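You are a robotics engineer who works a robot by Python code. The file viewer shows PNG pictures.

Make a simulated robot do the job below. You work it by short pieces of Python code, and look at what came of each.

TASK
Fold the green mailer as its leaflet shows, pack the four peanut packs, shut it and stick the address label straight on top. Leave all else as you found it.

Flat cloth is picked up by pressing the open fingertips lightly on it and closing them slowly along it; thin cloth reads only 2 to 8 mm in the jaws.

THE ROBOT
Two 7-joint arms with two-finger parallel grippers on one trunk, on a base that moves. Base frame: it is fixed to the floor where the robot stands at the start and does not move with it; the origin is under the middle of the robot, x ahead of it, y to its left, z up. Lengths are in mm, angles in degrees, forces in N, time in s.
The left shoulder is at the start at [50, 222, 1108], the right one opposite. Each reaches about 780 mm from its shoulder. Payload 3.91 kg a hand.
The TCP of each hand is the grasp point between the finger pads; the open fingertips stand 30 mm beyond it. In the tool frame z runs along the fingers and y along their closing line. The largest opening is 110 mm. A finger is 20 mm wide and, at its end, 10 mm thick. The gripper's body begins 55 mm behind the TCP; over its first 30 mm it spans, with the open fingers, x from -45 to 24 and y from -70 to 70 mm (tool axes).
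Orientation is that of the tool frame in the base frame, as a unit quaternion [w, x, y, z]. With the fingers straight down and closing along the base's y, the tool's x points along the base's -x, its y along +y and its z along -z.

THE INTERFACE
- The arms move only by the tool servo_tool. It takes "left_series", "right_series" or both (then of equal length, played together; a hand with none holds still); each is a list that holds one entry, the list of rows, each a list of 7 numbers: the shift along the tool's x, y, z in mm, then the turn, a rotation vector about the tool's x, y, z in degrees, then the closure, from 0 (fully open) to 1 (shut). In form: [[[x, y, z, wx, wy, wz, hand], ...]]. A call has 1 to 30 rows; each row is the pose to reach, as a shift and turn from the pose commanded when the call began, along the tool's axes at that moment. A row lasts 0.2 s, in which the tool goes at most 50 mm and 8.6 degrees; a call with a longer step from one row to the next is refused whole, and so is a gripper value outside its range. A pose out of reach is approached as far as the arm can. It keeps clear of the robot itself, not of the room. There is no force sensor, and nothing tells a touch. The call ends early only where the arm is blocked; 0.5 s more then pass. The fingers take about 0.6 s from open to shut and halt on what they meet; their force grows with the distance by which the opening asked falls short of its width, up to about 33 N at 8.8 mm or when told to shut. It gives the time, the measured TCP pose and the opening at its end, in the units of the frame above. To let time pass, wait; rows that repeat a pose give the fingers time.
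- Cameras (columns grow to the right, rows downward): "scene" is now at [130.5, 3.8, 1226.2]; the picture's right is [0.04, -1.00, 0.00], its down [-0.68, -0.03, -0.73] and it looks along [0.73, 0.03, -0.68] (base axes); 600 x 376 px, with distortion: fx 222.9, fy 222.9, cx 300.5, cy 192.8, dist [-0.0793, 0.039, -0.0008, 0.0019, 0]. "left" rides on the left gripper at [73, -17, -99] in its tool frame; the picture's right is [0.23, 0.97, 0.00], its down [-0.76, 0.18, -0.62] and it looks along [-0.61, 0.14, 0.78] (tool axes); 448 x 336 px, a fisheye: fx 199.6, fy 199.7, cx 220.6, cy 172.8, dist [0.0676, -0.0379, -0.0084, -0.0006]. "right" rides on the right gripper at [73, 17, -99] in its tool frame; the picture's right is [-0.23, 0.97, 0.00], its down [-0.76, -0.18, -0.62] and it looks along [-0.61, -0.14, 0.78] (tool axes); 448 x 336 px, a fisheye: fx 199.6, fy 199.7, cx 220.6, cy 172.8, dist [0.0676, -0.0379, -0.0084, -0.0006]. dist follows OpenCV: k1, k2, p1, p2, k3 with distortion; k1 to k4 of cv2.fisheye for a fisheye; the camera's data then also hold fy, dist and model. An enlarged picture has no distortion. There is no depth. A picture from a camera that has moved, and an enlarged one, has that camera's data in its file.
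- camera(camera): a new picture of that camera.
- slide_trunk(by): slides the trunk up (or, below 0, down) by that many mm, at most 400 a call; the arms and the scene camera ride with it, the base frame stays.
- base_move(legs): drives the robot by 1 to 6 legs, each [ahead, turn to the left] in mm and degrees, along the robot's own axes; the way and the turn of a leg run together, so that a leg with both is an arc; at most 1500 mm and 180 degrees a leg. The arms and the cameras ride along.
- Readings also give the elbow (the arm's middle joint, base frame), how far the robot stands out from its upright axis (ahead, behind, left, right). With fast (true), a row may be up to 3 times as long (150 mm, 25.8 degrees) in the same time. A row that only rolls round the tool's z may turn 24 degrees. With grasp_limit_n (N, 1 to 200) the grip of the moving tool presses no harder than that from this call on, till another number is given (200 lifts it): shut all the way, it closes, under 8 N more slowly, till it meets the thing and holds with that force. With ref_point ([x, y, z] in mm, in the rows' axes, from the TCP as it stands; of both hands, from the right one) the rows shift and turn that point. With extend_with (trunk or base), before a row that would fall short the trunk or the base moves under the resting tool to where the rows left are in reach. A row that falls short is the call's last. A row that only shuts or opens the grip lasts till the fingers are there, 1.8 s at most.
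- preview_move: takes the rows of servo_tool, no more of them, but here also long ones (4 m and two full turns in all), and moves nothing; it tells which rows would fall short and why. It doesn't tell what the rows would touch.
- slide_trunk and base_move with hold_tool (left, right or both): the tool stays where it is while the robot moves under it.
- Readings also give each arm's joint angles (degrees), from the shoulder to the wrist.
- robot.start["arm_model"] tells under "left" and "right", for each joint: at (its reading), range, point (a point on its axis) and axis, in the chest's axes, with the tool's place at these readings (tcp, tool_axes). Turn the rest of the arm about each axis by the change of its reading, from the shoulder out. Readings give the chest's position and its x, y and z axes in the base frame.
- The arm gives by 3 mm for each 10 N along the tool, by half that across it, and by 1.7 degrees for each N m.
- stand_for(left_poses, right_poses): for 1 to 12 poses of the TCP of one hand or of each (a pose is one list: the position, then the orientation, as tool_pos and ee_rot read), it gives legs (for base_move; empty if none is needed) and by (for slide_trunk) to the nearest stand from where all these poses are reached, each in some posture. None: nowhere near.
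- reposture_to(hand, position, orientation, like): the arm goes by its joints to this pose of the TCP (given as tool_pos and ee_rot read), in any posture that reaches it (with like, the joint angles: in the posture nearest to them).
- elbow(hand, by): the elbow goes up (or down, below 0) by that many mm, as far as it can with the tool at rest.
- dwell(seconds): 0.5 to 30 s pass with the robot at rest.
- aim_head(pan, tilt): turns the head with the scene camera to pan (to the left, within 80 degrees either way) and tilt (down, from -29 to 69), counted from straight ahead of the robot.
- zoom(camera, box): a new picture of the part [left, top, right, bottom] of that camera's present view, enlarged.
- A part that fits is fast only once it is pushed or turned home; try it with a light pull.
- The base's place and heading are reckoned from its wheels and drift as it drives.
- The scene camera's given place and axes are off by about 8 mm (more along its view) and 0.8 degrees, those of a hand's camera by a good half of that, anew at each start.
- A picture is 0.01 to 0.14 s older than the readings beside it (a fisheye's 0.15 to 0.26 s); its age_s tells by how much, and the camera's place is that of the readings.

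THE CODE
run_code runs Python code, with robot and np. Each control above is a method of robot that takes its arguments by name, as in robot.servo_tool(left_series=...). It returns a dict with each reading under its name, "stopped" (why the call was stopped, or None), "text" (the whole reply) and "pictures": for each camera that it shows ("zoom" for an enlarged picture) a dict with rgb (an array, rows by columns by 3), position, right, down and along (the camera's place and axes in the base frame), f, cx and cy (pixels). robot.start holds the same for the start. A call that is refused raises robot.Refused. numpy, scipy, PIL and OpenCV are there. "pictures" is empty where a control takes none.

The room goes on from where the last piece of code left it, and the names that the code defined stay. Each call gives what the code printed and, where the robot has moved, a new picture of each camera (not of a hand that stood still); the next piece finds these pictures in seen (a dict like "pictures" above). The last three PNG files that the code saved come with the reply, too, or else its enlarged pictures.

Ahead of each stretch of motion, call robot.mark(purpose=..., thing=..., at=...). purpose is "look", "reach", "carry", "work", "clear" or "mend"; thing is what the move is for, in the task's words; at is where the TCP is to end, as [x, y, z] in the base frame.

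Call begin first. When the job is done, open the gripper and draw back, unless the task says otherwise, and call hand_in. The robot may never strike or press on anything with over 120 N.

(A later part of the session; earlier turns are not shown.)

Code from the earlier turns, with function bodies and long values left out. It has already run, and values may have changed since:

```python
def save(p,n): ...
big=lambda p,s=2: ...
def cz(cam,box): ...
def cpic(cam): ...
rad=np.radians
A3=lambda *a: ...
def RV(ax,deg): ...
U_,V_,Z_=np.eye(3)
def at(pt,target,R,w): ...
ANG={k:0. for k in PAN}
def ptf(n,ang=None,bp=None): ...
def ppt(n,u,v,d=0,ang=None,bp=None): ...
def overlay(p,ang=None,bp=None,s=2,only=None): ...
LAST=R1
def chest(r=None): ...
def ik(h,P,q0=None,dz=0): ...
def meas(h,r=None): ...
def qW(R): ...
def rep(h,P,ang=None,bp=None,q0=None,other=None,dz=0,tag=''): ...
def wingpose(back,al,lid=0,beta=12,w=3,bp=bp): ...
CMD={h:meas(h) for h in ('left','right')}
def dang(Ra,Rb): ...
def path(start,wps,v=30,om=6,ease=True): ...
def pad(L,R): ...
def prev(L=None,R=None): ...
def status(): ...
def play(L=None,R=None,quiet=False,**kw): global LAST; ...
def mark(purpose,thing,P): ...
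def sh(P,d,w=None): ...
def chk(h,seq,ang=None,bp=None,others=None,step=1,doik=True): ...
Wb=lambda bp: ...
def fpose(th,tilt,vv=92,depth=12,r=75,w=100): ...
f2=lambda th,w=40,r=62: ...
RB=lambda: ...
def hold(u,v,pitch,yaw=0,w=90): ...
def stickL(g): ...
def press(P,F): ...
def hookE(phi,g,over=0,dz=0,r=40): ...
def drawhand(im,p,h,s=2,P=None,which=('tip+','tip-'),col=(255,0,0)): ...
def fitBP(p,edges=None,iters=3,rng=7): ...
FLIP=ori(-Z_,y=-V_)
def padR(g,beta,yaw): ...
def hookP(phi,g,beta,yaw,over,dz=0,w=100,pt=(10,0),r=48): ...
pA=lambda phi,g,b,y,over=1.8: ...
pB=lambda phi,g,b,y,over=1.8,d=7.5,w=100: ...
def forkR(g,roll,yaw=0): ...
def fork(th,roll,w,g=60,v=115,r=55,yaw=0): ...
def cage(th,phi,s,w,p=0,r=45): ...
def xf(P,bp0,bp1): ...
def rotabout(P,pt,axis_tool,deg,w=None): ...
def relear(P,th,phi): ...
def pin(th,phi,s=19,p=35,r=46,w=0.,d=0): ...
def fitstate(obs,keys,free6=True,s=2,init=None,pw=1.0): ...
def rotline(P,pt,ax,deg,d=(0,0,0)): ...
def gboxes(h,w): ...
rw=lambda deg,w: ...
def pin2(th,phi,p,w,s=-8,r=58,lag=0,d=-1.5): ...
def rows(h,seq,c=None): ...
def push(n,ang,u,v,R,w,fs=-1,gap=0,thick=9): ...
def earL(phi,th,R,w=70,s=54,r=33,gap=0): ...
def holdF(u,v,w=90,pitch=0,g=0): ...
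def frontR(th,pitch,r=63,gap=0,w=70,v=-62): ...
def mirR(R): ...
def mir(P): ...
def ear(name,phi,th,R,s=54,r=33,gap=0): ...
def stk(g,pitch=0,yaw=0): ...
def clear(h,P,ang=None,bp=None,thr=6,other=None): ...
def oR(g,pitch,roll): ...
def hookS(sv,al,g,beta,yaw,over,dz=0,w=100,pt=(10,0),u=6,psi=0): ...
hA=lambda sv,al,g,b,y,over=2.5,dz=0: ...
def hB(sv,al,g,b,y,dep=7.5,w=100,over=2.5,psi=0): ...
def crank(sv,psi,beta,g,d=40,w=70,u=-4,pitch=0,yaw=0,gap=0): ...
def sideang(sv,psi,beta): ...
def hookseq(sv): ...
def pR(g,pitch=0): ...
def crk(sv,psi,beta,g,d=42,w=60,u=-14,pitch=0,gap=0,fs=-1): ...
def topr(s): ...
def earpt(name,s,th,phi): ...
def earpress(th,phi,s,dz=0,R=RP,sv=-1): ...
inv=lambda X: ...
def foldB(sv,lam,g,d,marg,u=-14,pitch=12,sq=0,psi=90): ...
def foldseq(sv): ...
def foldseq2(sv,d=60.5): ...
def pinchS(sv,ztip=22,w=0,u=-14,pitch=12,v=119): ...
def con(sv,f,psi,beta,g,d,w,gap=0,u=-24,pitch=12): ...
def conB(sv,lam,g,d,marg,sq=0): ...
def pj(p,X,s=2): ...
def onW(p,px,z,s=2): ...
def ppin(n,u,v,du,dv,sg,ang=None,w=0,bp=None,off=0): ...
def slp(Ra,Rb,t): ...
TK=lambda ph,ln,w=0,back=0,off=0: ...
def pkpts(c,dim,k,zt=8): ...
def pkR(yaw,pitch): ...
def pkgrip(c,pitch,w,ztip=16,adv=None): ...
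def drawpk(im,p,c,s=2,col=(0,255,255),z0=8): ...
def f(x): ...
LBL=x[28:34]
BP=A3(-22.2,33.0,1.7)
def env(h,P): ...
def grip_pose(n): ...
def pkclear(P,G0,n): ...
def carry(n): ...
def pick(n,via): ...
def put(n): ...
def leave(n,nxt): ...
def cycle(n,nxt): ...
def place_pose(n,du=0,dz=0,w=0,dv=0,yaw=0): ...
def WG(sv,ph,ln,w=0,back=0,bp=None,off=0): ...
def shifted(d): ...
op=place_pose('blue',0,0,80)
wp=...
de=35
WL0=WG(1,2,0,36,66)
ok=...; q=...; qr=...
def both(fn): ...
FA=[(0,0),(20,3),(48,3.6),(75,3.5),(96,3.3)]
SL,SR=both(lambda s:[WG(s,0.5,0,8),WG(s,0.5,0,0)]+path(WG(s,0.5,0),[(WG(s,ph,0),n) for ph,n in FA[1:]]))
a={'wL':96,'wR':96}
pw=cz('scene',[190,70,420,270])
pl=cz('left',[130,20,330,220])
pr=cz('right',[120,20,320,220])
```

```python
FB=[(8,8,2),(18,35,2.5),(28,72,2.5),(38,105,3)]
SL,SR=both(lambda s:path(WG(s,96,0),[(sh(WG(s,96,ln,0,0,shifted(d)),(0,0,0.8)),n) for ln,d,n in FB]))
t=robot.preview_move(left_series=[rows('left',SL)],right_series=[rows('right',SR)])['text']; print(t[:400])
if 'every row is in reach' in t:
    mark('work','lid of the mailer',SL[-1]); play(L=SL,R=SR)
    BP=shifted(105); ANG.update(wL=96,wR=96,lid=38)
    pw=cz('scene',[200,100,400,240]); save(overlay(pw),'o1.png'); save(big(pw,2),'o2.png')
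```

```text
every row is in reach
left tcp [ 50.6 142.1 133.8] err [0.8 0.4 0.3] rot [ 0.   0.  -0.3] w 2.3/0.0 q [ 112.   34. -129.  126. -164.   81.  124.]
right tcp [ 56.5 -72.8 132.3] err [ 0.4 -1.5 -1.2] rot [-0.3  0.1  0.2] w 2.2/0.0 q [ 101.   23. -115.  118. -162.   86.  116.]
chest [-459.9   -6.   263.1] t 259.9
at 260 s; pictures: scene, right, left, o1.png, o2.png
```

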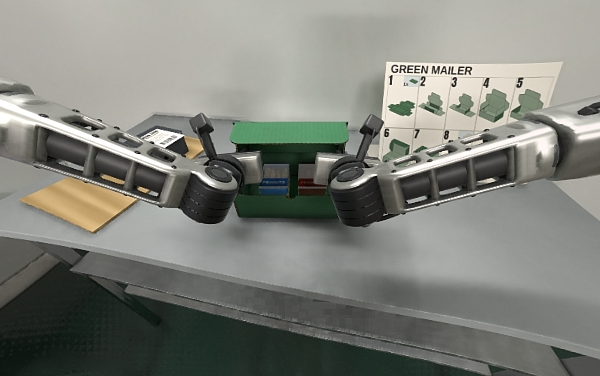

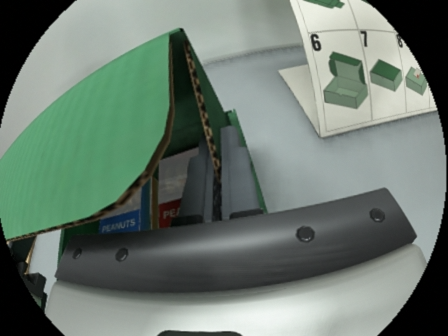

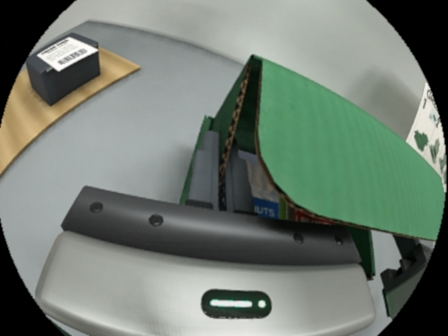

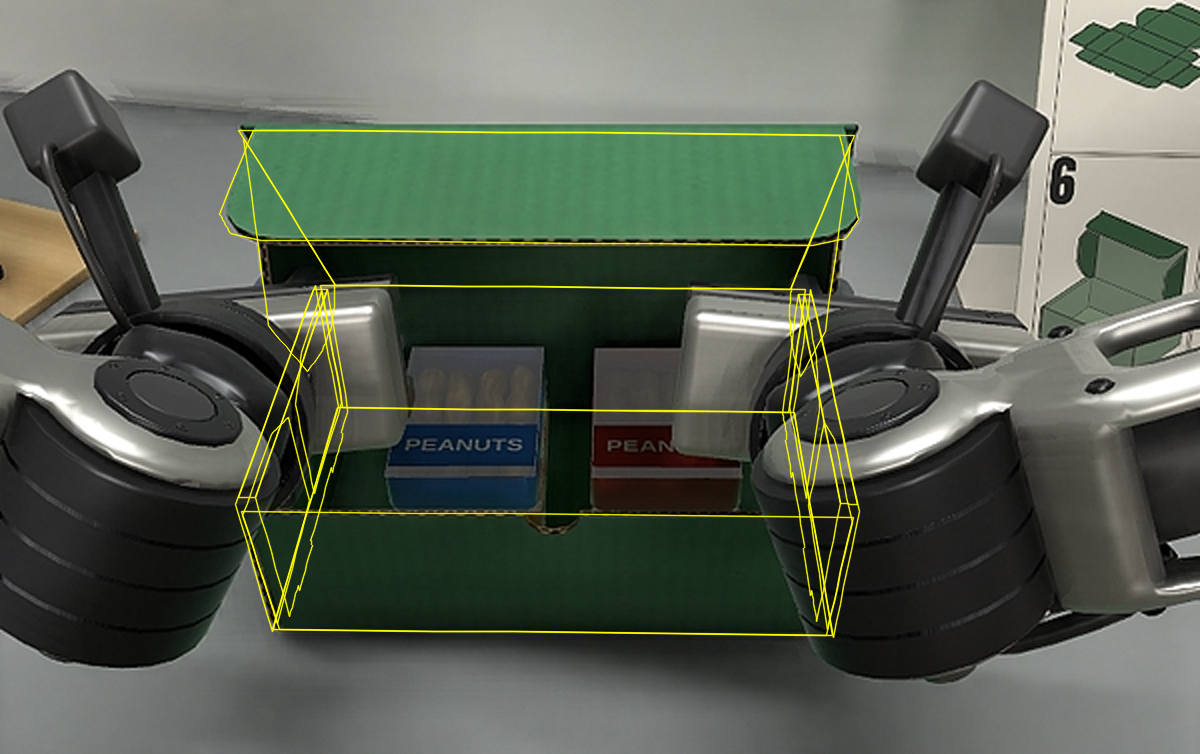

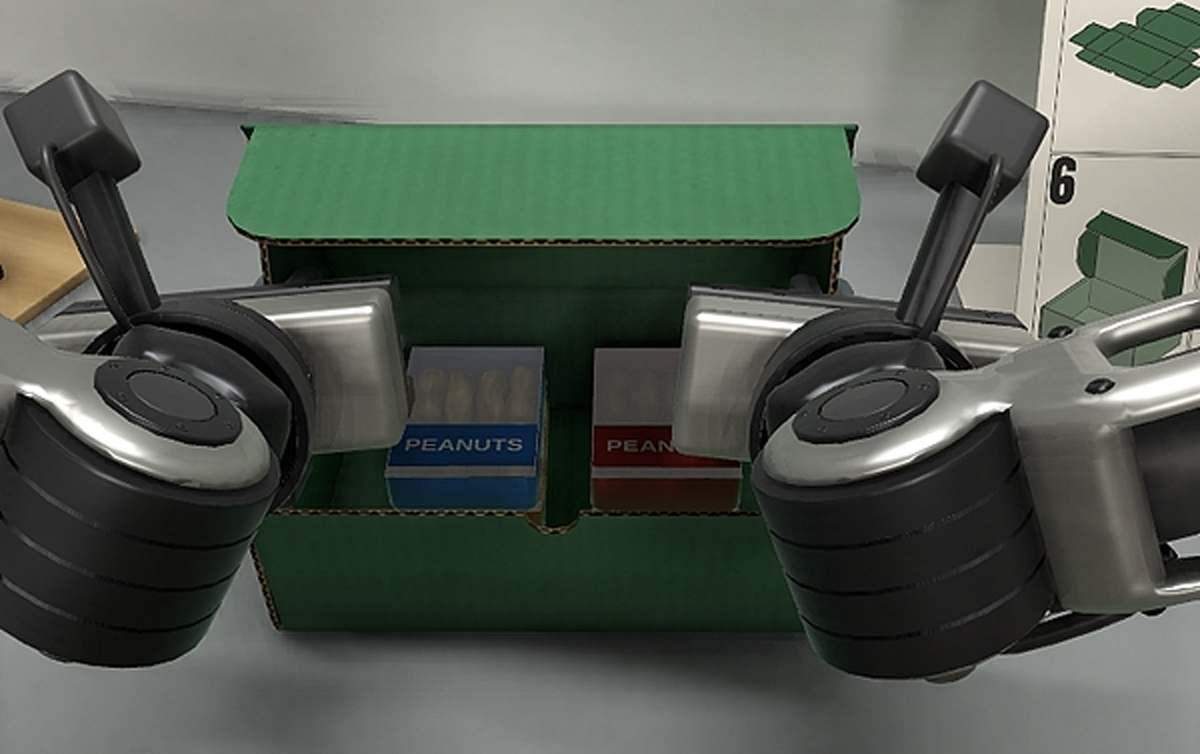

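```python
BP=BP+A3(0.5,-1.2,0.5)
def VC(al,ph,sA=36,sB=36,sq=0,v=-38,lift=0,pit=None,w=None,ref='A'):
    a={'lid':ANG['back']-(180-90-0)+0}
    ln=180-ANG['back']-al-(180-2*ANG['back']) if False else (180-ANG['back'])-al
    a={'lid':ln,'tuck':ph}
    A=ppt('tuck',307.3+sA,v,-1.5,a); B=ppt('lid',307.3-sB,v,-1.5,a); X=RB()@V_
    if pit is None:
        y=(B-A)/np.linalg.norm(B-A); w0=np.linalg.norm(B-A); R=np.c_[X,y,np.cross(X,y)]
        P=at((0,0,29.6),(A+B)/2,R,w0-sq)
    else:
        y=RB()@A3(np.cos(rad(pit)),0,np.sin(rad(pit))); R=np.c_[X,y,np.cross(X,y)]
        P=at((0,-w/2 if ref=='A' else w/2,29.6),A if ref=='A' else B,R,w)
    return sh(P,(0,0,lift))
def lidang(al,ph): return {'lid':180-ANG['back']-al,'tuck':ph}
print('lid elevation now',np.degrees(np.arcsin(ptf('lid')[0][2,0])), 'check',np.degrees(np.arcsin(ptf('lid',lidang(50,60))[0][2,0])))
```

```text
lid elevation now 53.29999999999999 check 49.999999999999986
at 260 s; pictures: none, as the robot has not moved
```

```python
def bl(u,v,z): return RB()@A3(u,v,z)+A3(BP[0],BP[1],0)
R0=CMD['right'][1]; c0=CMD['right']; H1=VC(53,59,37,pit=-4,w=62,lift=5)
P1=sh(c0,(0,0,0),20); P2=sh(c0,-c0[1][:,2]*56+A3(0,-5,0),22)
tipP=lambda p,t,w: at((0,0,30),bl(*p),slp(R0,H1[1],t),w)
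wp=[(P1,1),(P2,2.5),(tipP((-66,-150,160),0.16,26),2.5),(tipP((-58,-140,226),0.5,40),5),(tipP((-30,-66,226),0.9,58),5.5),(H1,2.5)]
SR=path(c0,wp,om=7.5); print(len(SR),round(dang(R0,H1[1])))
ANG.update(wR=91)
chk('right',SR,None,others=[CMD['left']],step=1)
q=None
for al,ph in [(46,74),(38,85),(32,98),(29,107),(22,105),(17,101)]:
    P=VC(al,ph); q,e=ik('right',P,q if q is not None else [100,20,-100,45,-80,70,0]); print((al,ph),np.round(P[0]),'w %.1f'%P[2],'pitch %.1f'%np.degrees(np.arcsin(P[1][2,1])),np.round(q),round(e,1),clear('right',P,lidang(al,ph),thr=10),'tuck tip',inv(ppt('tuck',374.5,0,-1.5,lidang(al,ph))))
print('front inner top',inv(ppt('front',-153.6,0,1.5)))
```

```text
22 118
0 tcp [ 56.1 -71.3 133.5] q [ 100.   23. -115.  118. -162.   86.  117.] err 0.0 {'tip+/wR': 1.4, 'fin+/wR': 0.8}
1 tcp [ 45.9 -71.5 135.9] q [ 101.   23. -115.  120. -162.   88.  117.] err 0.0 {'tip+/wR': 2.5, 'fin+/wR': 2.5}
2 tcp [ 20.6 -72.6 143. ] q [ 102.   24. -114.  125. -161.   93.  118.] err 0.0 {'tip+/wR': 4.7}
3 tcp [  3.3 -74.4 150.8] q [ 102.   24. -113.  129. -160.   96.  119.] err 0.0 {}
4 tcp [ -0.2 -87.1 157.9] q [ 105.   28. -113.  132. -158.   92.  115.] err 0.0 {}
5 tcp [  -2.4 -110.   165.7] q [ 110.   37. -115.  135. -155.   82.  106.] err 0.0 {}
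6 tcp [  -3.1 -121.3  174.6] q [ 114.   43. -115.  136. -148.   72.   96.] err 0.0 {}
7 tcp [  -2.2 -121.1  187.2] q [ 119.   45. -114.  135. -139.   66.   86.] err 0.0 {}
8 tcp [   0.  -120.5  203.3] q [ 123.   47. -113.  132. -128.   61.   74.] err 0.0 {}
9 tcp [   3.3 -119.6  220.2] q [ 126.   47. -112.  127. -116.   57.   60.] err 0.0 {}
10 tcp [   7.2 -118.4  235.4] q [ 127.   46. -110.  122. -104.   57.   45.] err 0.0 {}
11 tcp [  11.4 -117.   246.2] q [ 127.   45. -108.  117.  -93.   58.   32.] err 0.0 {}
12 tcp [  15.6 -115.   250.3] q [ 126.   43. -106.  112.  -86.   61.   20.] err 0.0 {}
13 tcp [  20.8 -108.4  251.9] q [ 125.   40. -104.  106.  -79.   65.    9.] err 0.0 {}
14 tcp [ 27.1 -96.8 253.2] q [ 123.   35. -103.   98.  -73.   70.   -1.] err 0.0 {}
15 tcp [ 34.1 -82.  254.3] q [ 121.   30. -101.   90.  -69.   75.  -10.] err 0.0 {}
16 tcp [ 41.2 -65.8 255.1] q [ 120.   23. -101.   81.  -66.   81.  -18.] err 0.0 {}
17 tcp [ 48.  -50.  255.6] q [ 118.   17. -100.   72.  -64.   87.  -25.] err 0.0 {}
18 tcp [ 54.1 -36.4 255.8] q [ 117.   11. -100.   63.  -63.   92.  -32.] err 0.0 {}
19 tcp [ 60.  -23.4 250.3] q [ 115.    5. -100.   54.  -62.   96.  -38.] err 0.0 {}
20 tcp [ 65.8 -10.6 237.7] q [ 113.   -1. -101.   45.  -63.  100.  -45.] err 0.0 {}
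21 tcp [ 68.8  -3.7 229.3] q [ 112.   -5. -102.   40.  -63.  101.  -48.] err 0.0 {'tip-/tuck': 4.4}
(46, 74) [ 60.  -4. 196.] w 59.3 pitch -9.0 [105.  -4. -94.  41. -70. 105. -46.] 0.0 {'tip+/lid': 0.7, 'tip-/tuck': 0.2} tuck tip [-86.2   0.  156.9]
(38, 85) [ 44.  -5. 178.] w 55.1 pitch 4.5 [106.   7. -95.  69. -78.  91. -31.] 0.0 {'tip+/lid': 0.8, 'tip-/tuck': 0.3} tuck tip [-87.4   0.  123.1]
(32, 98) [ 34.  -5. 161.] w 49.5 pitch 17.0 [107.  12. -97.  86. -89.  82. -19.] 0.0 {'tip+/lid': 0.8, 'tip-/tuck': 0.3} tuck tip [-78.4   0.   97.3]
(29, 107) [ 30.  -5. 153.] w 45.2 pitch 24.5 [107.  14. -99.  94. -98.  79. -11.] 0.0 {'tip+/lid': 0.8, 'tip-/tuck': 0.3} tuck tip [-69.2  -0.   85.8]
(22, 105) [ 22.  -5. 136.] w 46.2 pitch 30.5 [ 107.   15. -102.  101. -106.   77.   -3.] 0.0 {'tip+/lid': 0.8, 'tip-/tuck': 0.3} tuck tip [-71.5   0.   67.8]
(17, 101) [ 17.  -6. 124.] w 48.1 pitch 33.5 [ 106.   15. -103.  104. -111.   76.    1.] 0.0 {'tip-/front': 3.7, 'tip+/lid': 0.8, 'tip-/tuck': 0.3} tuck tip [-74.8  -0.   55. ]
front inner top [-81.7  -0.   76.5]
at 260 s; pictures: none, as the robot has not moved
```

```python
wp[0]=(sh(c0,(0,-1,0),24),1); wp[1]=(sh(c0,-c0[1][:,2]*56+A3(0,-6,0),25),2.5)
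SR=path(c0,wp,om=7.5)
mark('reach','tuck flap of the mailer',H1); play(R=SR)
pw=cz('scene',[200,90,400,240]); save(drawhand(overlay(pw),pw,'right'),'o1.png')
pz=cz('scene',[305,135,365,205]); save(big(pz,2),'o2.png')
pr=cpic('right'); save(drawhand(overlay(pr,only=['tuck','lid']),pr,'right'),'o3.png')
```

```text
left tcp [ 51.  142.8 134.8] err [1.1 1.1 1.3] rot [0.1 0.  0.3] w 2.3/0.0 q [ 112.   34. -129.  126. -163.   82.  124.]
right tcp [ 69.   -4.3 228.9] err [ 0.2 -0.7 -0.4] rot [ 0.1  0.2 -0. ] w 62.2/62.0 q [ 112.   -5. -104.   40.  -61.  100.  -49.]
chest [-460.    -5.9  263.5] t 265.0
at 265 s; pictures: scene, right, o1.png, o2.png, o3.png
```

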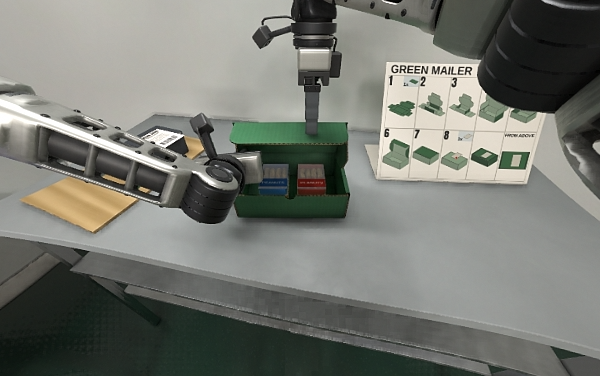

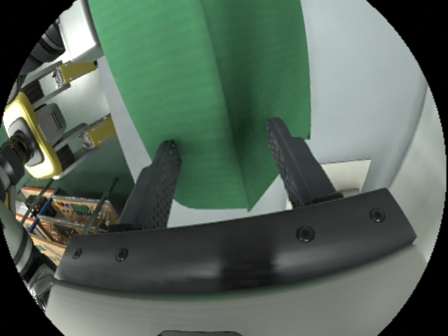

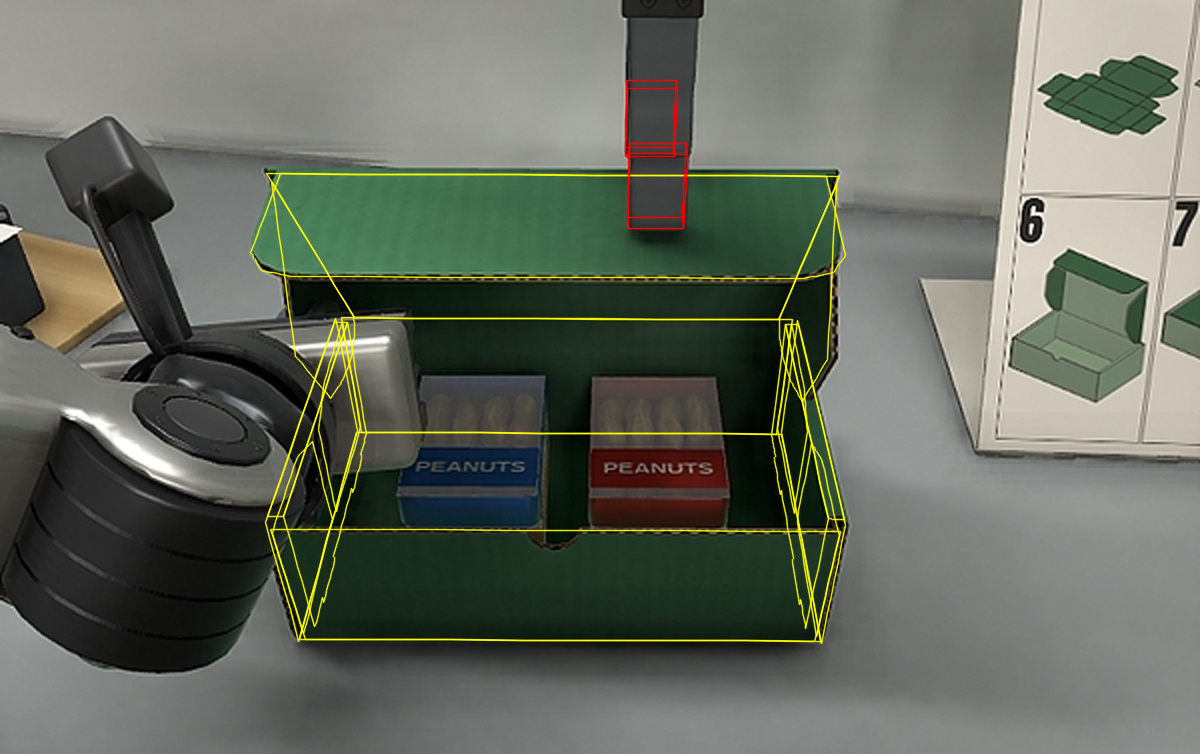

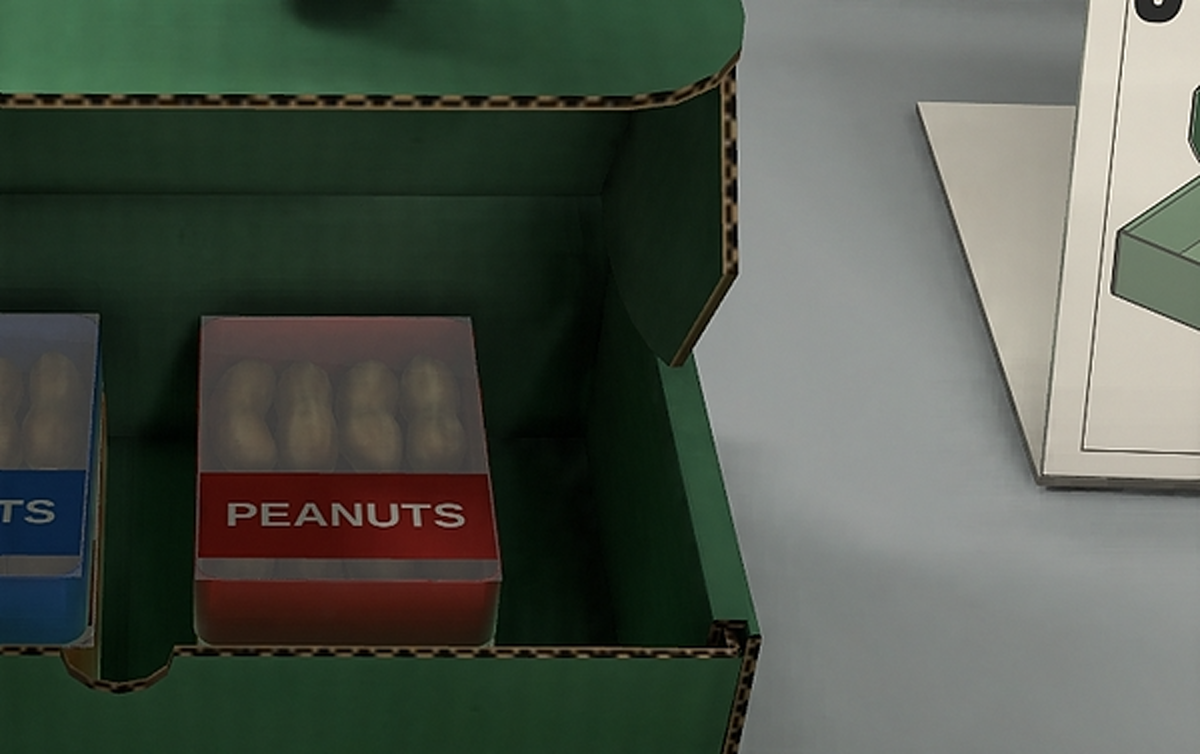

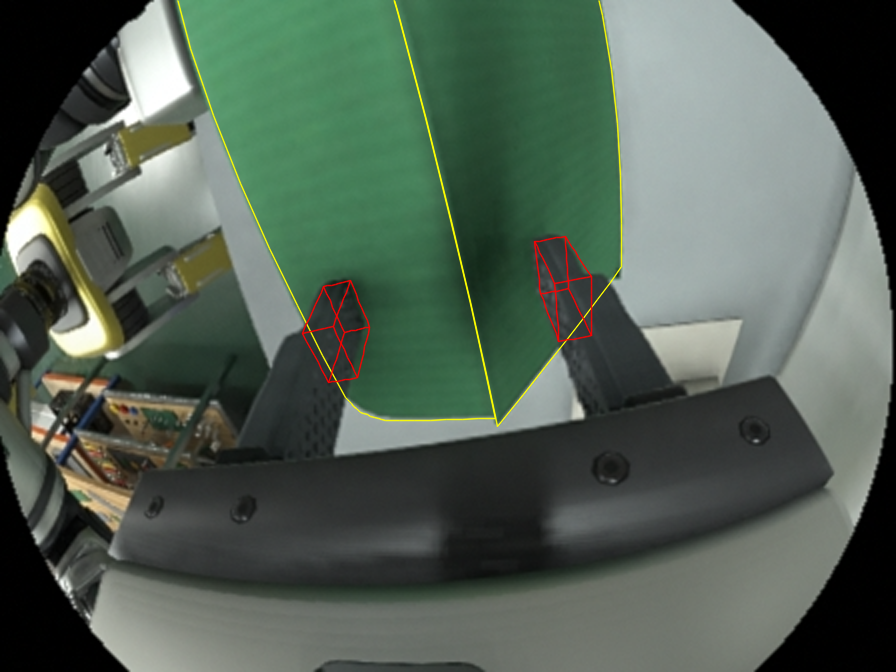

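```python
def hR(yaw,side=1,up=0):
    z=A3(np.cos(rad(yaw))*np.cos(rad(up)),np.sin(rad(yaw))*np.cos(rad(up)),np.sin(rad(up))); x=side*A3(-np.sin(rad(yaw)),np.cos(rad(yaw)),0); return np.c_[x,np.cross(z,x),z]
eL=RV(Z_,LBL[2])@V_; LEND=A3(LBL[0],LBL[1],82.7)-eL*57.5
for side in (1,-1):
    R=hR(38,side); G=at((0,0,30),LEND+eL*16,R,20); WL=at((0,0,30),A3(130,318,150),R,30)
    q=np.array(LAST['left_joint angles'])
    c0=CMD['left']
    S=path(c0,[(sh(c0,(0,1,0),24),1),(sh(c0,-c0[1][:,2]*56+A3(0,6,0),25),2.5),(at((0,0,30),bl(-62,175,150),slp(c0[1],R,0.2),28),3),(WL,None),(G,None)],om=7.5)
    for i,P in enumerate(S):
        q,e=ik('left',P,q)
        if i%3==0 or i==len(S)-1: print(side,i,np.round(P[0]),np.round(q),round(e,1),clear('left',P,{'wL':91},thr=10,other=CMD['right']))
```

```text
1 0 [ 50. 143. 134.] [ 114.   32. -132.  126. -163.   81.  128.] 0.0 {'body/tuck': 9.9, 'tip-/wL': 6.8, 'fin-/wL': 6.5}
1 3 [ -2. 143. 151.] [ 117.   34. -131.  137. -161.   89.  129.] 0.0 {}
1 6 [-14. 191. 156.] [ 128.   31. -146.  142. -163.   91.  153.] 8.9 {}
1 9 [ -8. 225. 156.] [ 125.   32. -146.  139. -163.   99.  171.] 22.2 {}
1 12 [ 17. 247. 155.] [ 112.   44. -127.  132. -163.  103.  171.] 46.3 {}
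1 15 [ 53. 266. 153.] [  95.   50. -102.  122. -163.  102.  171.] 71.4 {}
1 18 [ 92. 289. 151.] [  85.   51.  -87.  111. -163.   96.  171.] 85.6 {}
1 21 [139. 329. 128.] [  84.   50.  -88.   98. -163.   83.  171.] 88.0 {'wrist/front': 8.3, 'wrist/oL': 7.6, 'wrist/sL': 9.4}
1 24 [182. 370.  83.] [  80.   47.  -90.   80. -163.   69.  171.] 93.5 {'dispenser': 13.3, 'label': 4.3}
-1 0 [ 50. 143. 134.] [ 114.   32. -132.  126. -163.   81.  128.] 0.0 {'body/tuck': 9.9, 'tip-/wL': 6.7, 'fin-/wL': 6.3}
-1 3 [ -1. 143. 150.] [ 117.   34. -131.  137. -161.   89.  129.] 0.0 {}
-1 6 [-12. 187. 159.] [ 125.   38. -137.  141. -157.   89.  117.] 0.0 {}
-1 9 [ -7. 222. 160.] [ 129.   35. -144.  139. -152.   91.  104.] 0.0 {}
-1 12 [ 18. 245. 158.] [ 127.   29. -146.  131. -149.   96.   85.] 0.0 {}
-1 15 [ 54. 265. 156.] [ 120.   28. -146.  120. -152.  100.   63.] 0.0 {'cam/tuck': -9.2}
-1 18 [ 93. 289. 152.] [ 115.   28. -146.  109. -159.   99.   48.] 0.0 {'cam/lid': 4.0, 'cam/tuck': 7.4, 'cam/wL': -6.8}
-1 21 [140. 330. 127.] [ 109.   30. -146.   96. -163.   89.   46.] 3.8 {'wrist/front': 7.6, 'wrist/efL': 9.4, 'wrist/oL': 6.9, 'wrist/sL': 8.9}
-1 24 [182. 370.  83.] [ 100.   28. -146.   77. -163.   78.   47.] 12.1 {'dispenser': 13.3, 'label': 4.3}
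at 265 s; pictures: none, as the robot has not moved
```

```python
c0=CMD['left']; RW=RV(Z_,-8)@RV(V_,-52)@FLIP; WL=at((0,0,30),A3(35,262,215),RW,30)
SL=path(c0,[(sh(c0,(0,1,0),24),1),(sh(c0,-c0[1][:,2]*56+A3(0,7,0),25),2.5),(at((0,0,30),bl(-62,172,152),slp(c0[1],RW,0.3),28),2),(WL,3)],om=7.5)
ANG.update(wR=88.5,wL=91)
q=None
for i,P in enumerate(SL):
    q,e=ik('left',P,q); print(i,np.round(P[0]),np.round(q),round(e,1),clear('left',P,{'tuck':65},thr=8,other=CMD['right']))
t=robot.preview_move(left_series=[rows('left',SL)])['text']; print(t[:300])
H2=VC(53,66,37,pit=-4,w=62)
if 'every row is in reach' in t:
    mark('work','tuck flap of the mailer',H2); play(R=path(CMD['right'],[(H2,2)]),quiet=True)
    mark('clear','left wing of the lid',WL); play(L=SL)
    pw=cz('scene',[200,90,400,240]); save(drawhand(overlay(pw,lidang(53,66)),pw,'right'),'o1.png'); save(big(pw,2),'o2.png')
```

```text
0 [ 50. 143. 134.] [ 114.   32. -132.  126. -163.   81.  128.] 0.0 {'body/tuck': 3.7, 'tip-/wL': 7.5, 'fin-/wL': 7.1}
1 [ 36. 143. 137.] [ 115.   33. -132.  129. -163.   83.  128.] 0.0 {'body/tuck': 5.7}
2 [  9. 143. 146.] [ 117.   34. -132.  135. -161.   88.  129.] 0.0 {}
3 [ -5. 146. 153.] [ 118.   35. -132.  138. -160.   89.  128.] 0.0 {}
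4 [-11. 177. 158.] [ 124.   44. -136.  142. -161.   81.  123.] 0.0 {}
5 [-12. 208. 166.] [ 132.   55. -141.  143. -159.   69.  112.] 0.0 {}
6 [ -6. 233. 188.] [ 143.   64. -144.  140. -145.   57.   94.] 0.0 {}
7 [  4. 255. 216.] [ 152.   68. -145.  133. -123.   50.   71.] 0.0 {}
8 [ 12. 265. 233.] [ 155.   68. -144.  128. -111.   50.   58.] 0.0 {}
every row is in reach
left tcp [ 10.7 264.8 235. ] err [-0.9 -0.5  1.5] rot [-0.2  0.   0.3] w 30.1/30.0 q [ 135.   74. -119.  128. -112.   58.   54.]
right tcp [ 69.9  -5.1 221.2] err [ 0.5 -1.4  1.4] rot [ 0.2  0.1 -0.1] w 61.9/62.0 q [ 112.   -4. -104.   41.  -61.  100.  -48.]
chest [-460.6   -6.5  260.1] t 268.1
at 268 s; pictures: scene, right, left, o1.png, o2.png
```

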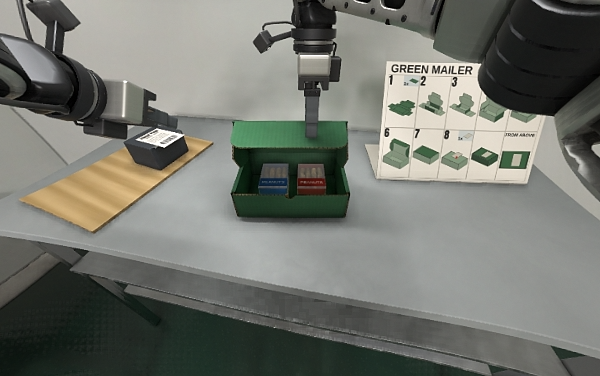

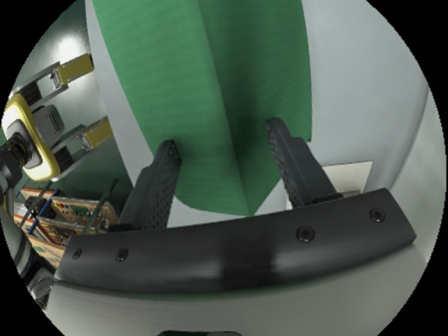

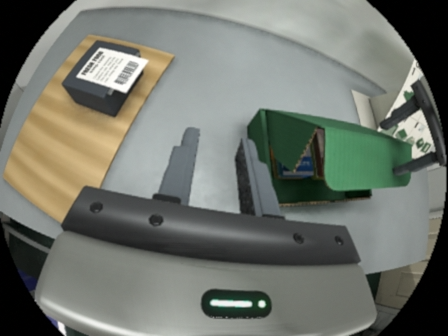

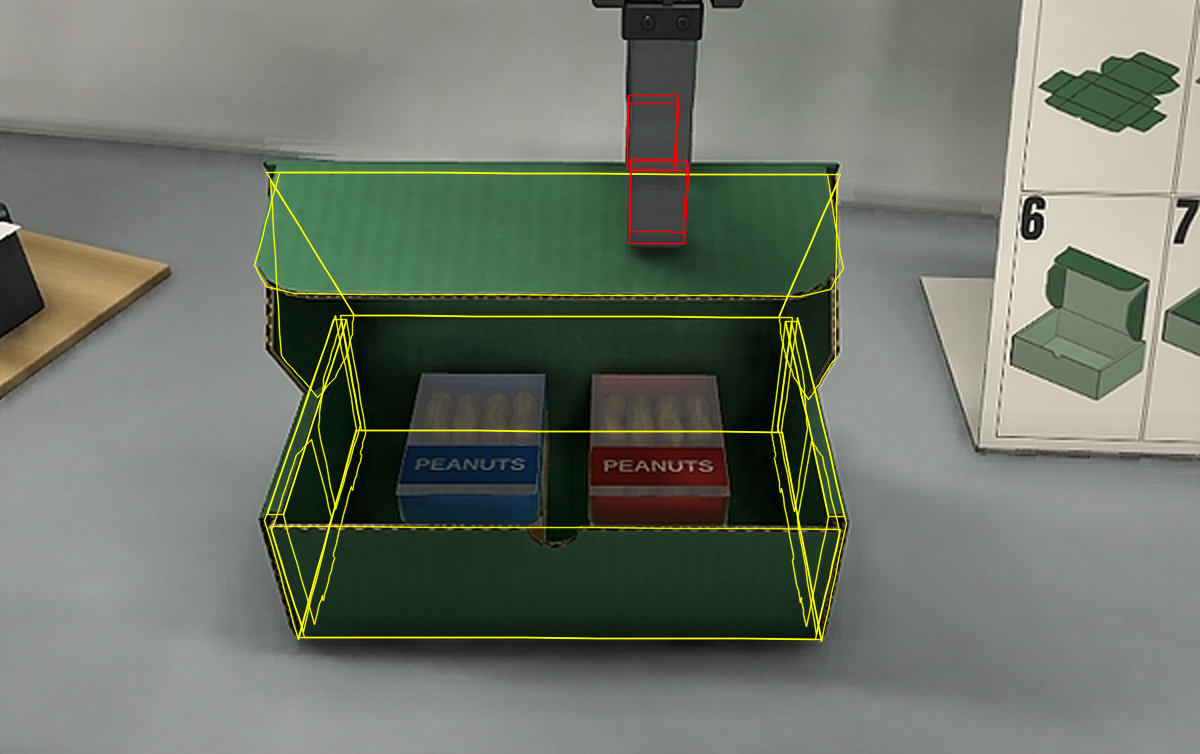

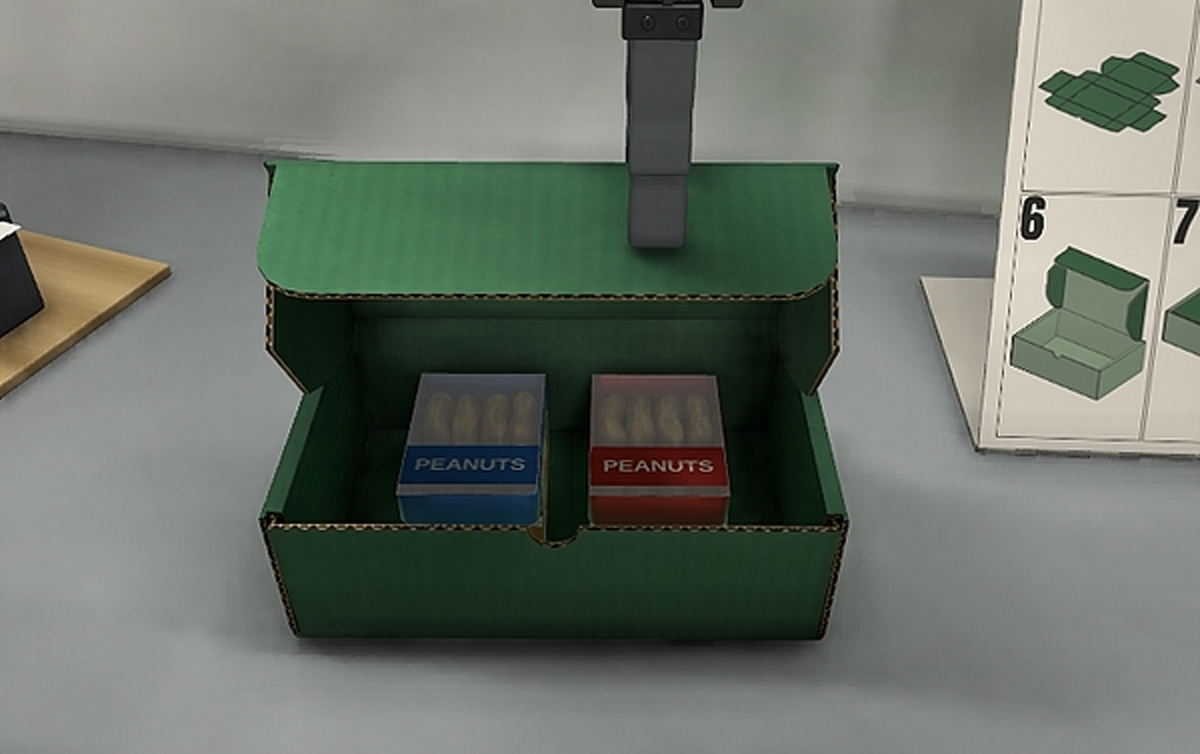

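```python
pz=cz('scene',[222,138,282,198]); g=lambda im:(255*(im/255.)**0.6).astype(np.uint8); save(g(big(pz,2)),'o1.png')
pl=cz('left',[235,90,345,200]); save(g(big(pl,2)),'o2.png')
```

```text
at 268 s; pictures: o1.png, o2.png
```

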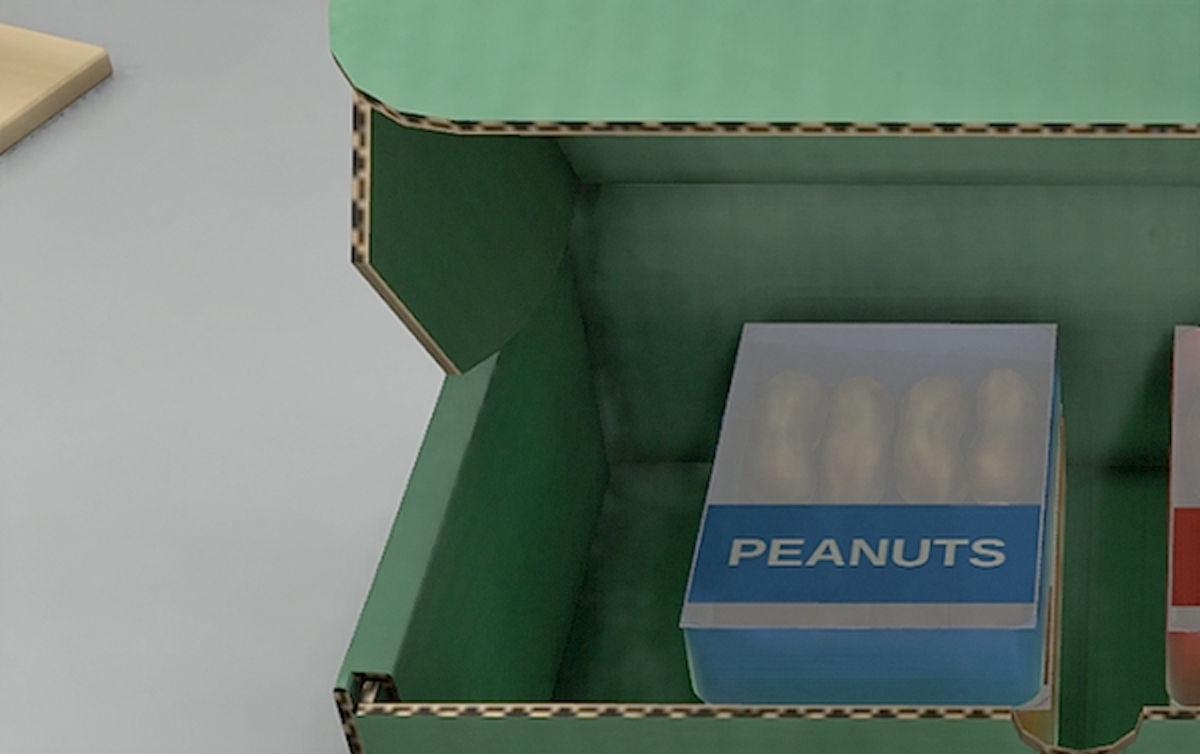

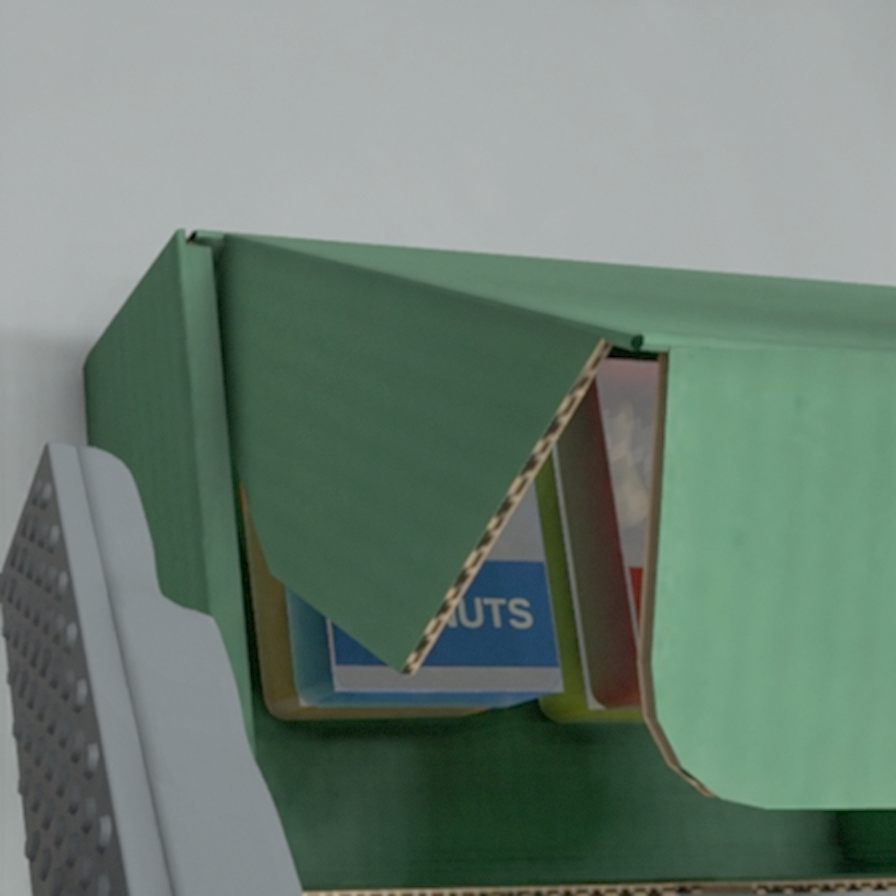

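```python
wp=[(VC(45,76,37,35),2.5),(VC(38,86,37,36,sq=1.5),2.5)]
SR=path(CMD['right'],wp)
mark('work','lid of the mailer',SR[-1]); play(R=SR)
a=lidang(38,86)
pw=cz('scene',[200,100,400,240]); save(drawhand(overlay(pw,a),pw,'right'),'o1.png')
pl=cz('left',[235,70,435,230]); save(drawhand(overlay(pl,a,only=['lid','tuck','wL','front']),pl,'right'),'o2.png')
```

```text
left tcp [ 11.  265.5 234.5] err [-0.6  0.2  1. ] rot [-0.2  0.   0.3] w 30.1/30.0 q [ 134.   74. -119.  128. -112.   58.   54.]
right tcp [ 41.   -5.1 178.8] err [-2.  -0.5  1.8] rot [-0.   0.1 -0.1] w 53.4/53.9 q [ 115.    6. -109.   71.  -66.   82.  -33.]
chest [-459.6   -5.5  263.6] t 269.5
at 269 s; pictures: scene, right, o1.png, o2.png
```

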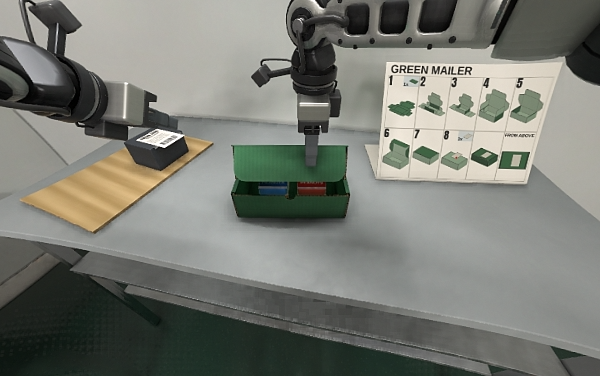

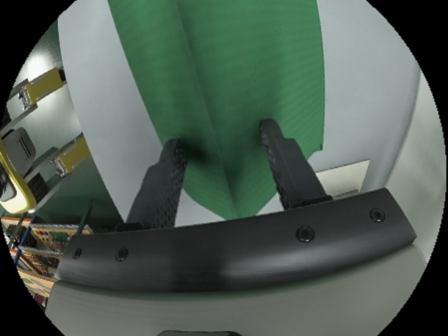

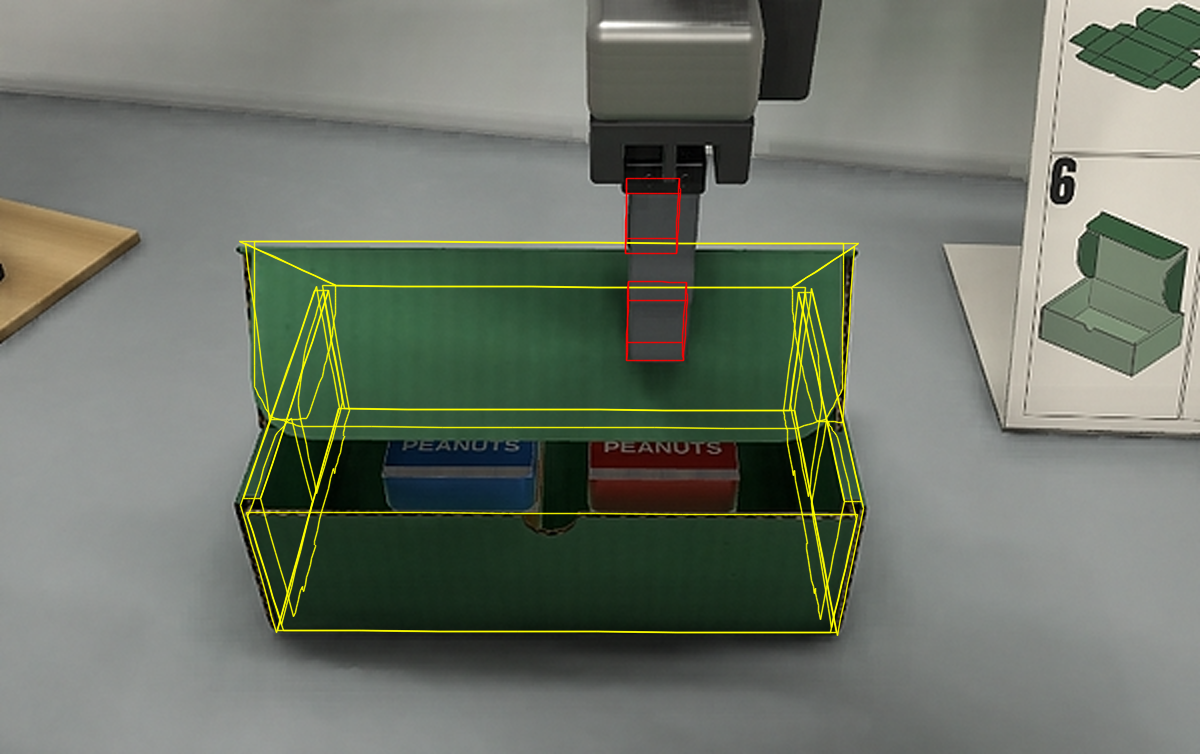

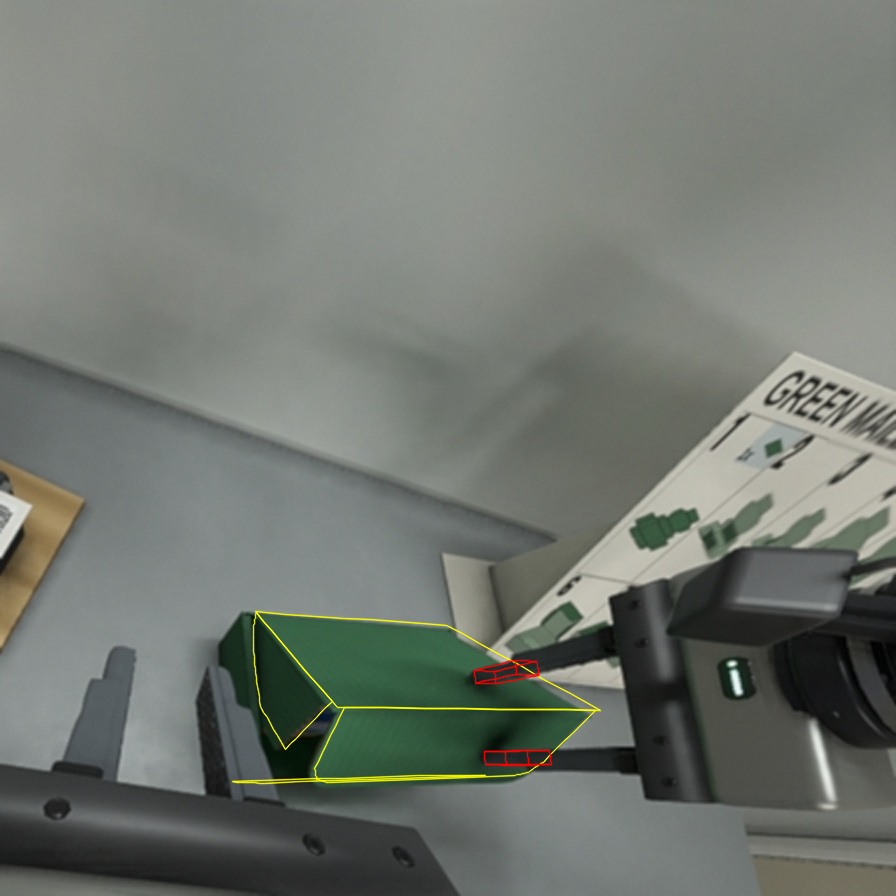

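```python
wp=[(VC(33.5,98,37,36,sq=3),2),(VC(31,108,37,36,sq=4.5),2.5)]
SR=path(CMD['right'],wp)
mark('work','tuck flap of the mailer',SR[-1]); play(R=SR)
a=lidang(31,106)
pw=cz('scene',[215,140,365,230]); save(drawhand(overlay(pw,a),pw,'right'),'o1.png'); save(g(big(pw,2)),'o3.png')
pl=cz('left',[255,120,355,220]); save(g(overlay(pl,a,only=['lid','tuck','wL','front'])),'o2.png')
```

```text
left tcp [ 11.  265.5 234.6] err [-0.6  0.2  1.1] rot [-0.2  0.   0.3] w 30.1/30.0 q [ 134.   74. -119.  128. -112.   58.   54.]
right tcp [ 32.   -6.4 156.4] err [-0.6 -1.3  0. ] rot [0.1 0.2 0.1] w 41.3/40.8 q [ 120.   10. -114.   93.  -84.   66.  -13.]
chest [-459.6   -5.4  263.6] t 271.4
at 271 s; pictures: scene, right, o1.png, o3.png, o2.png
```

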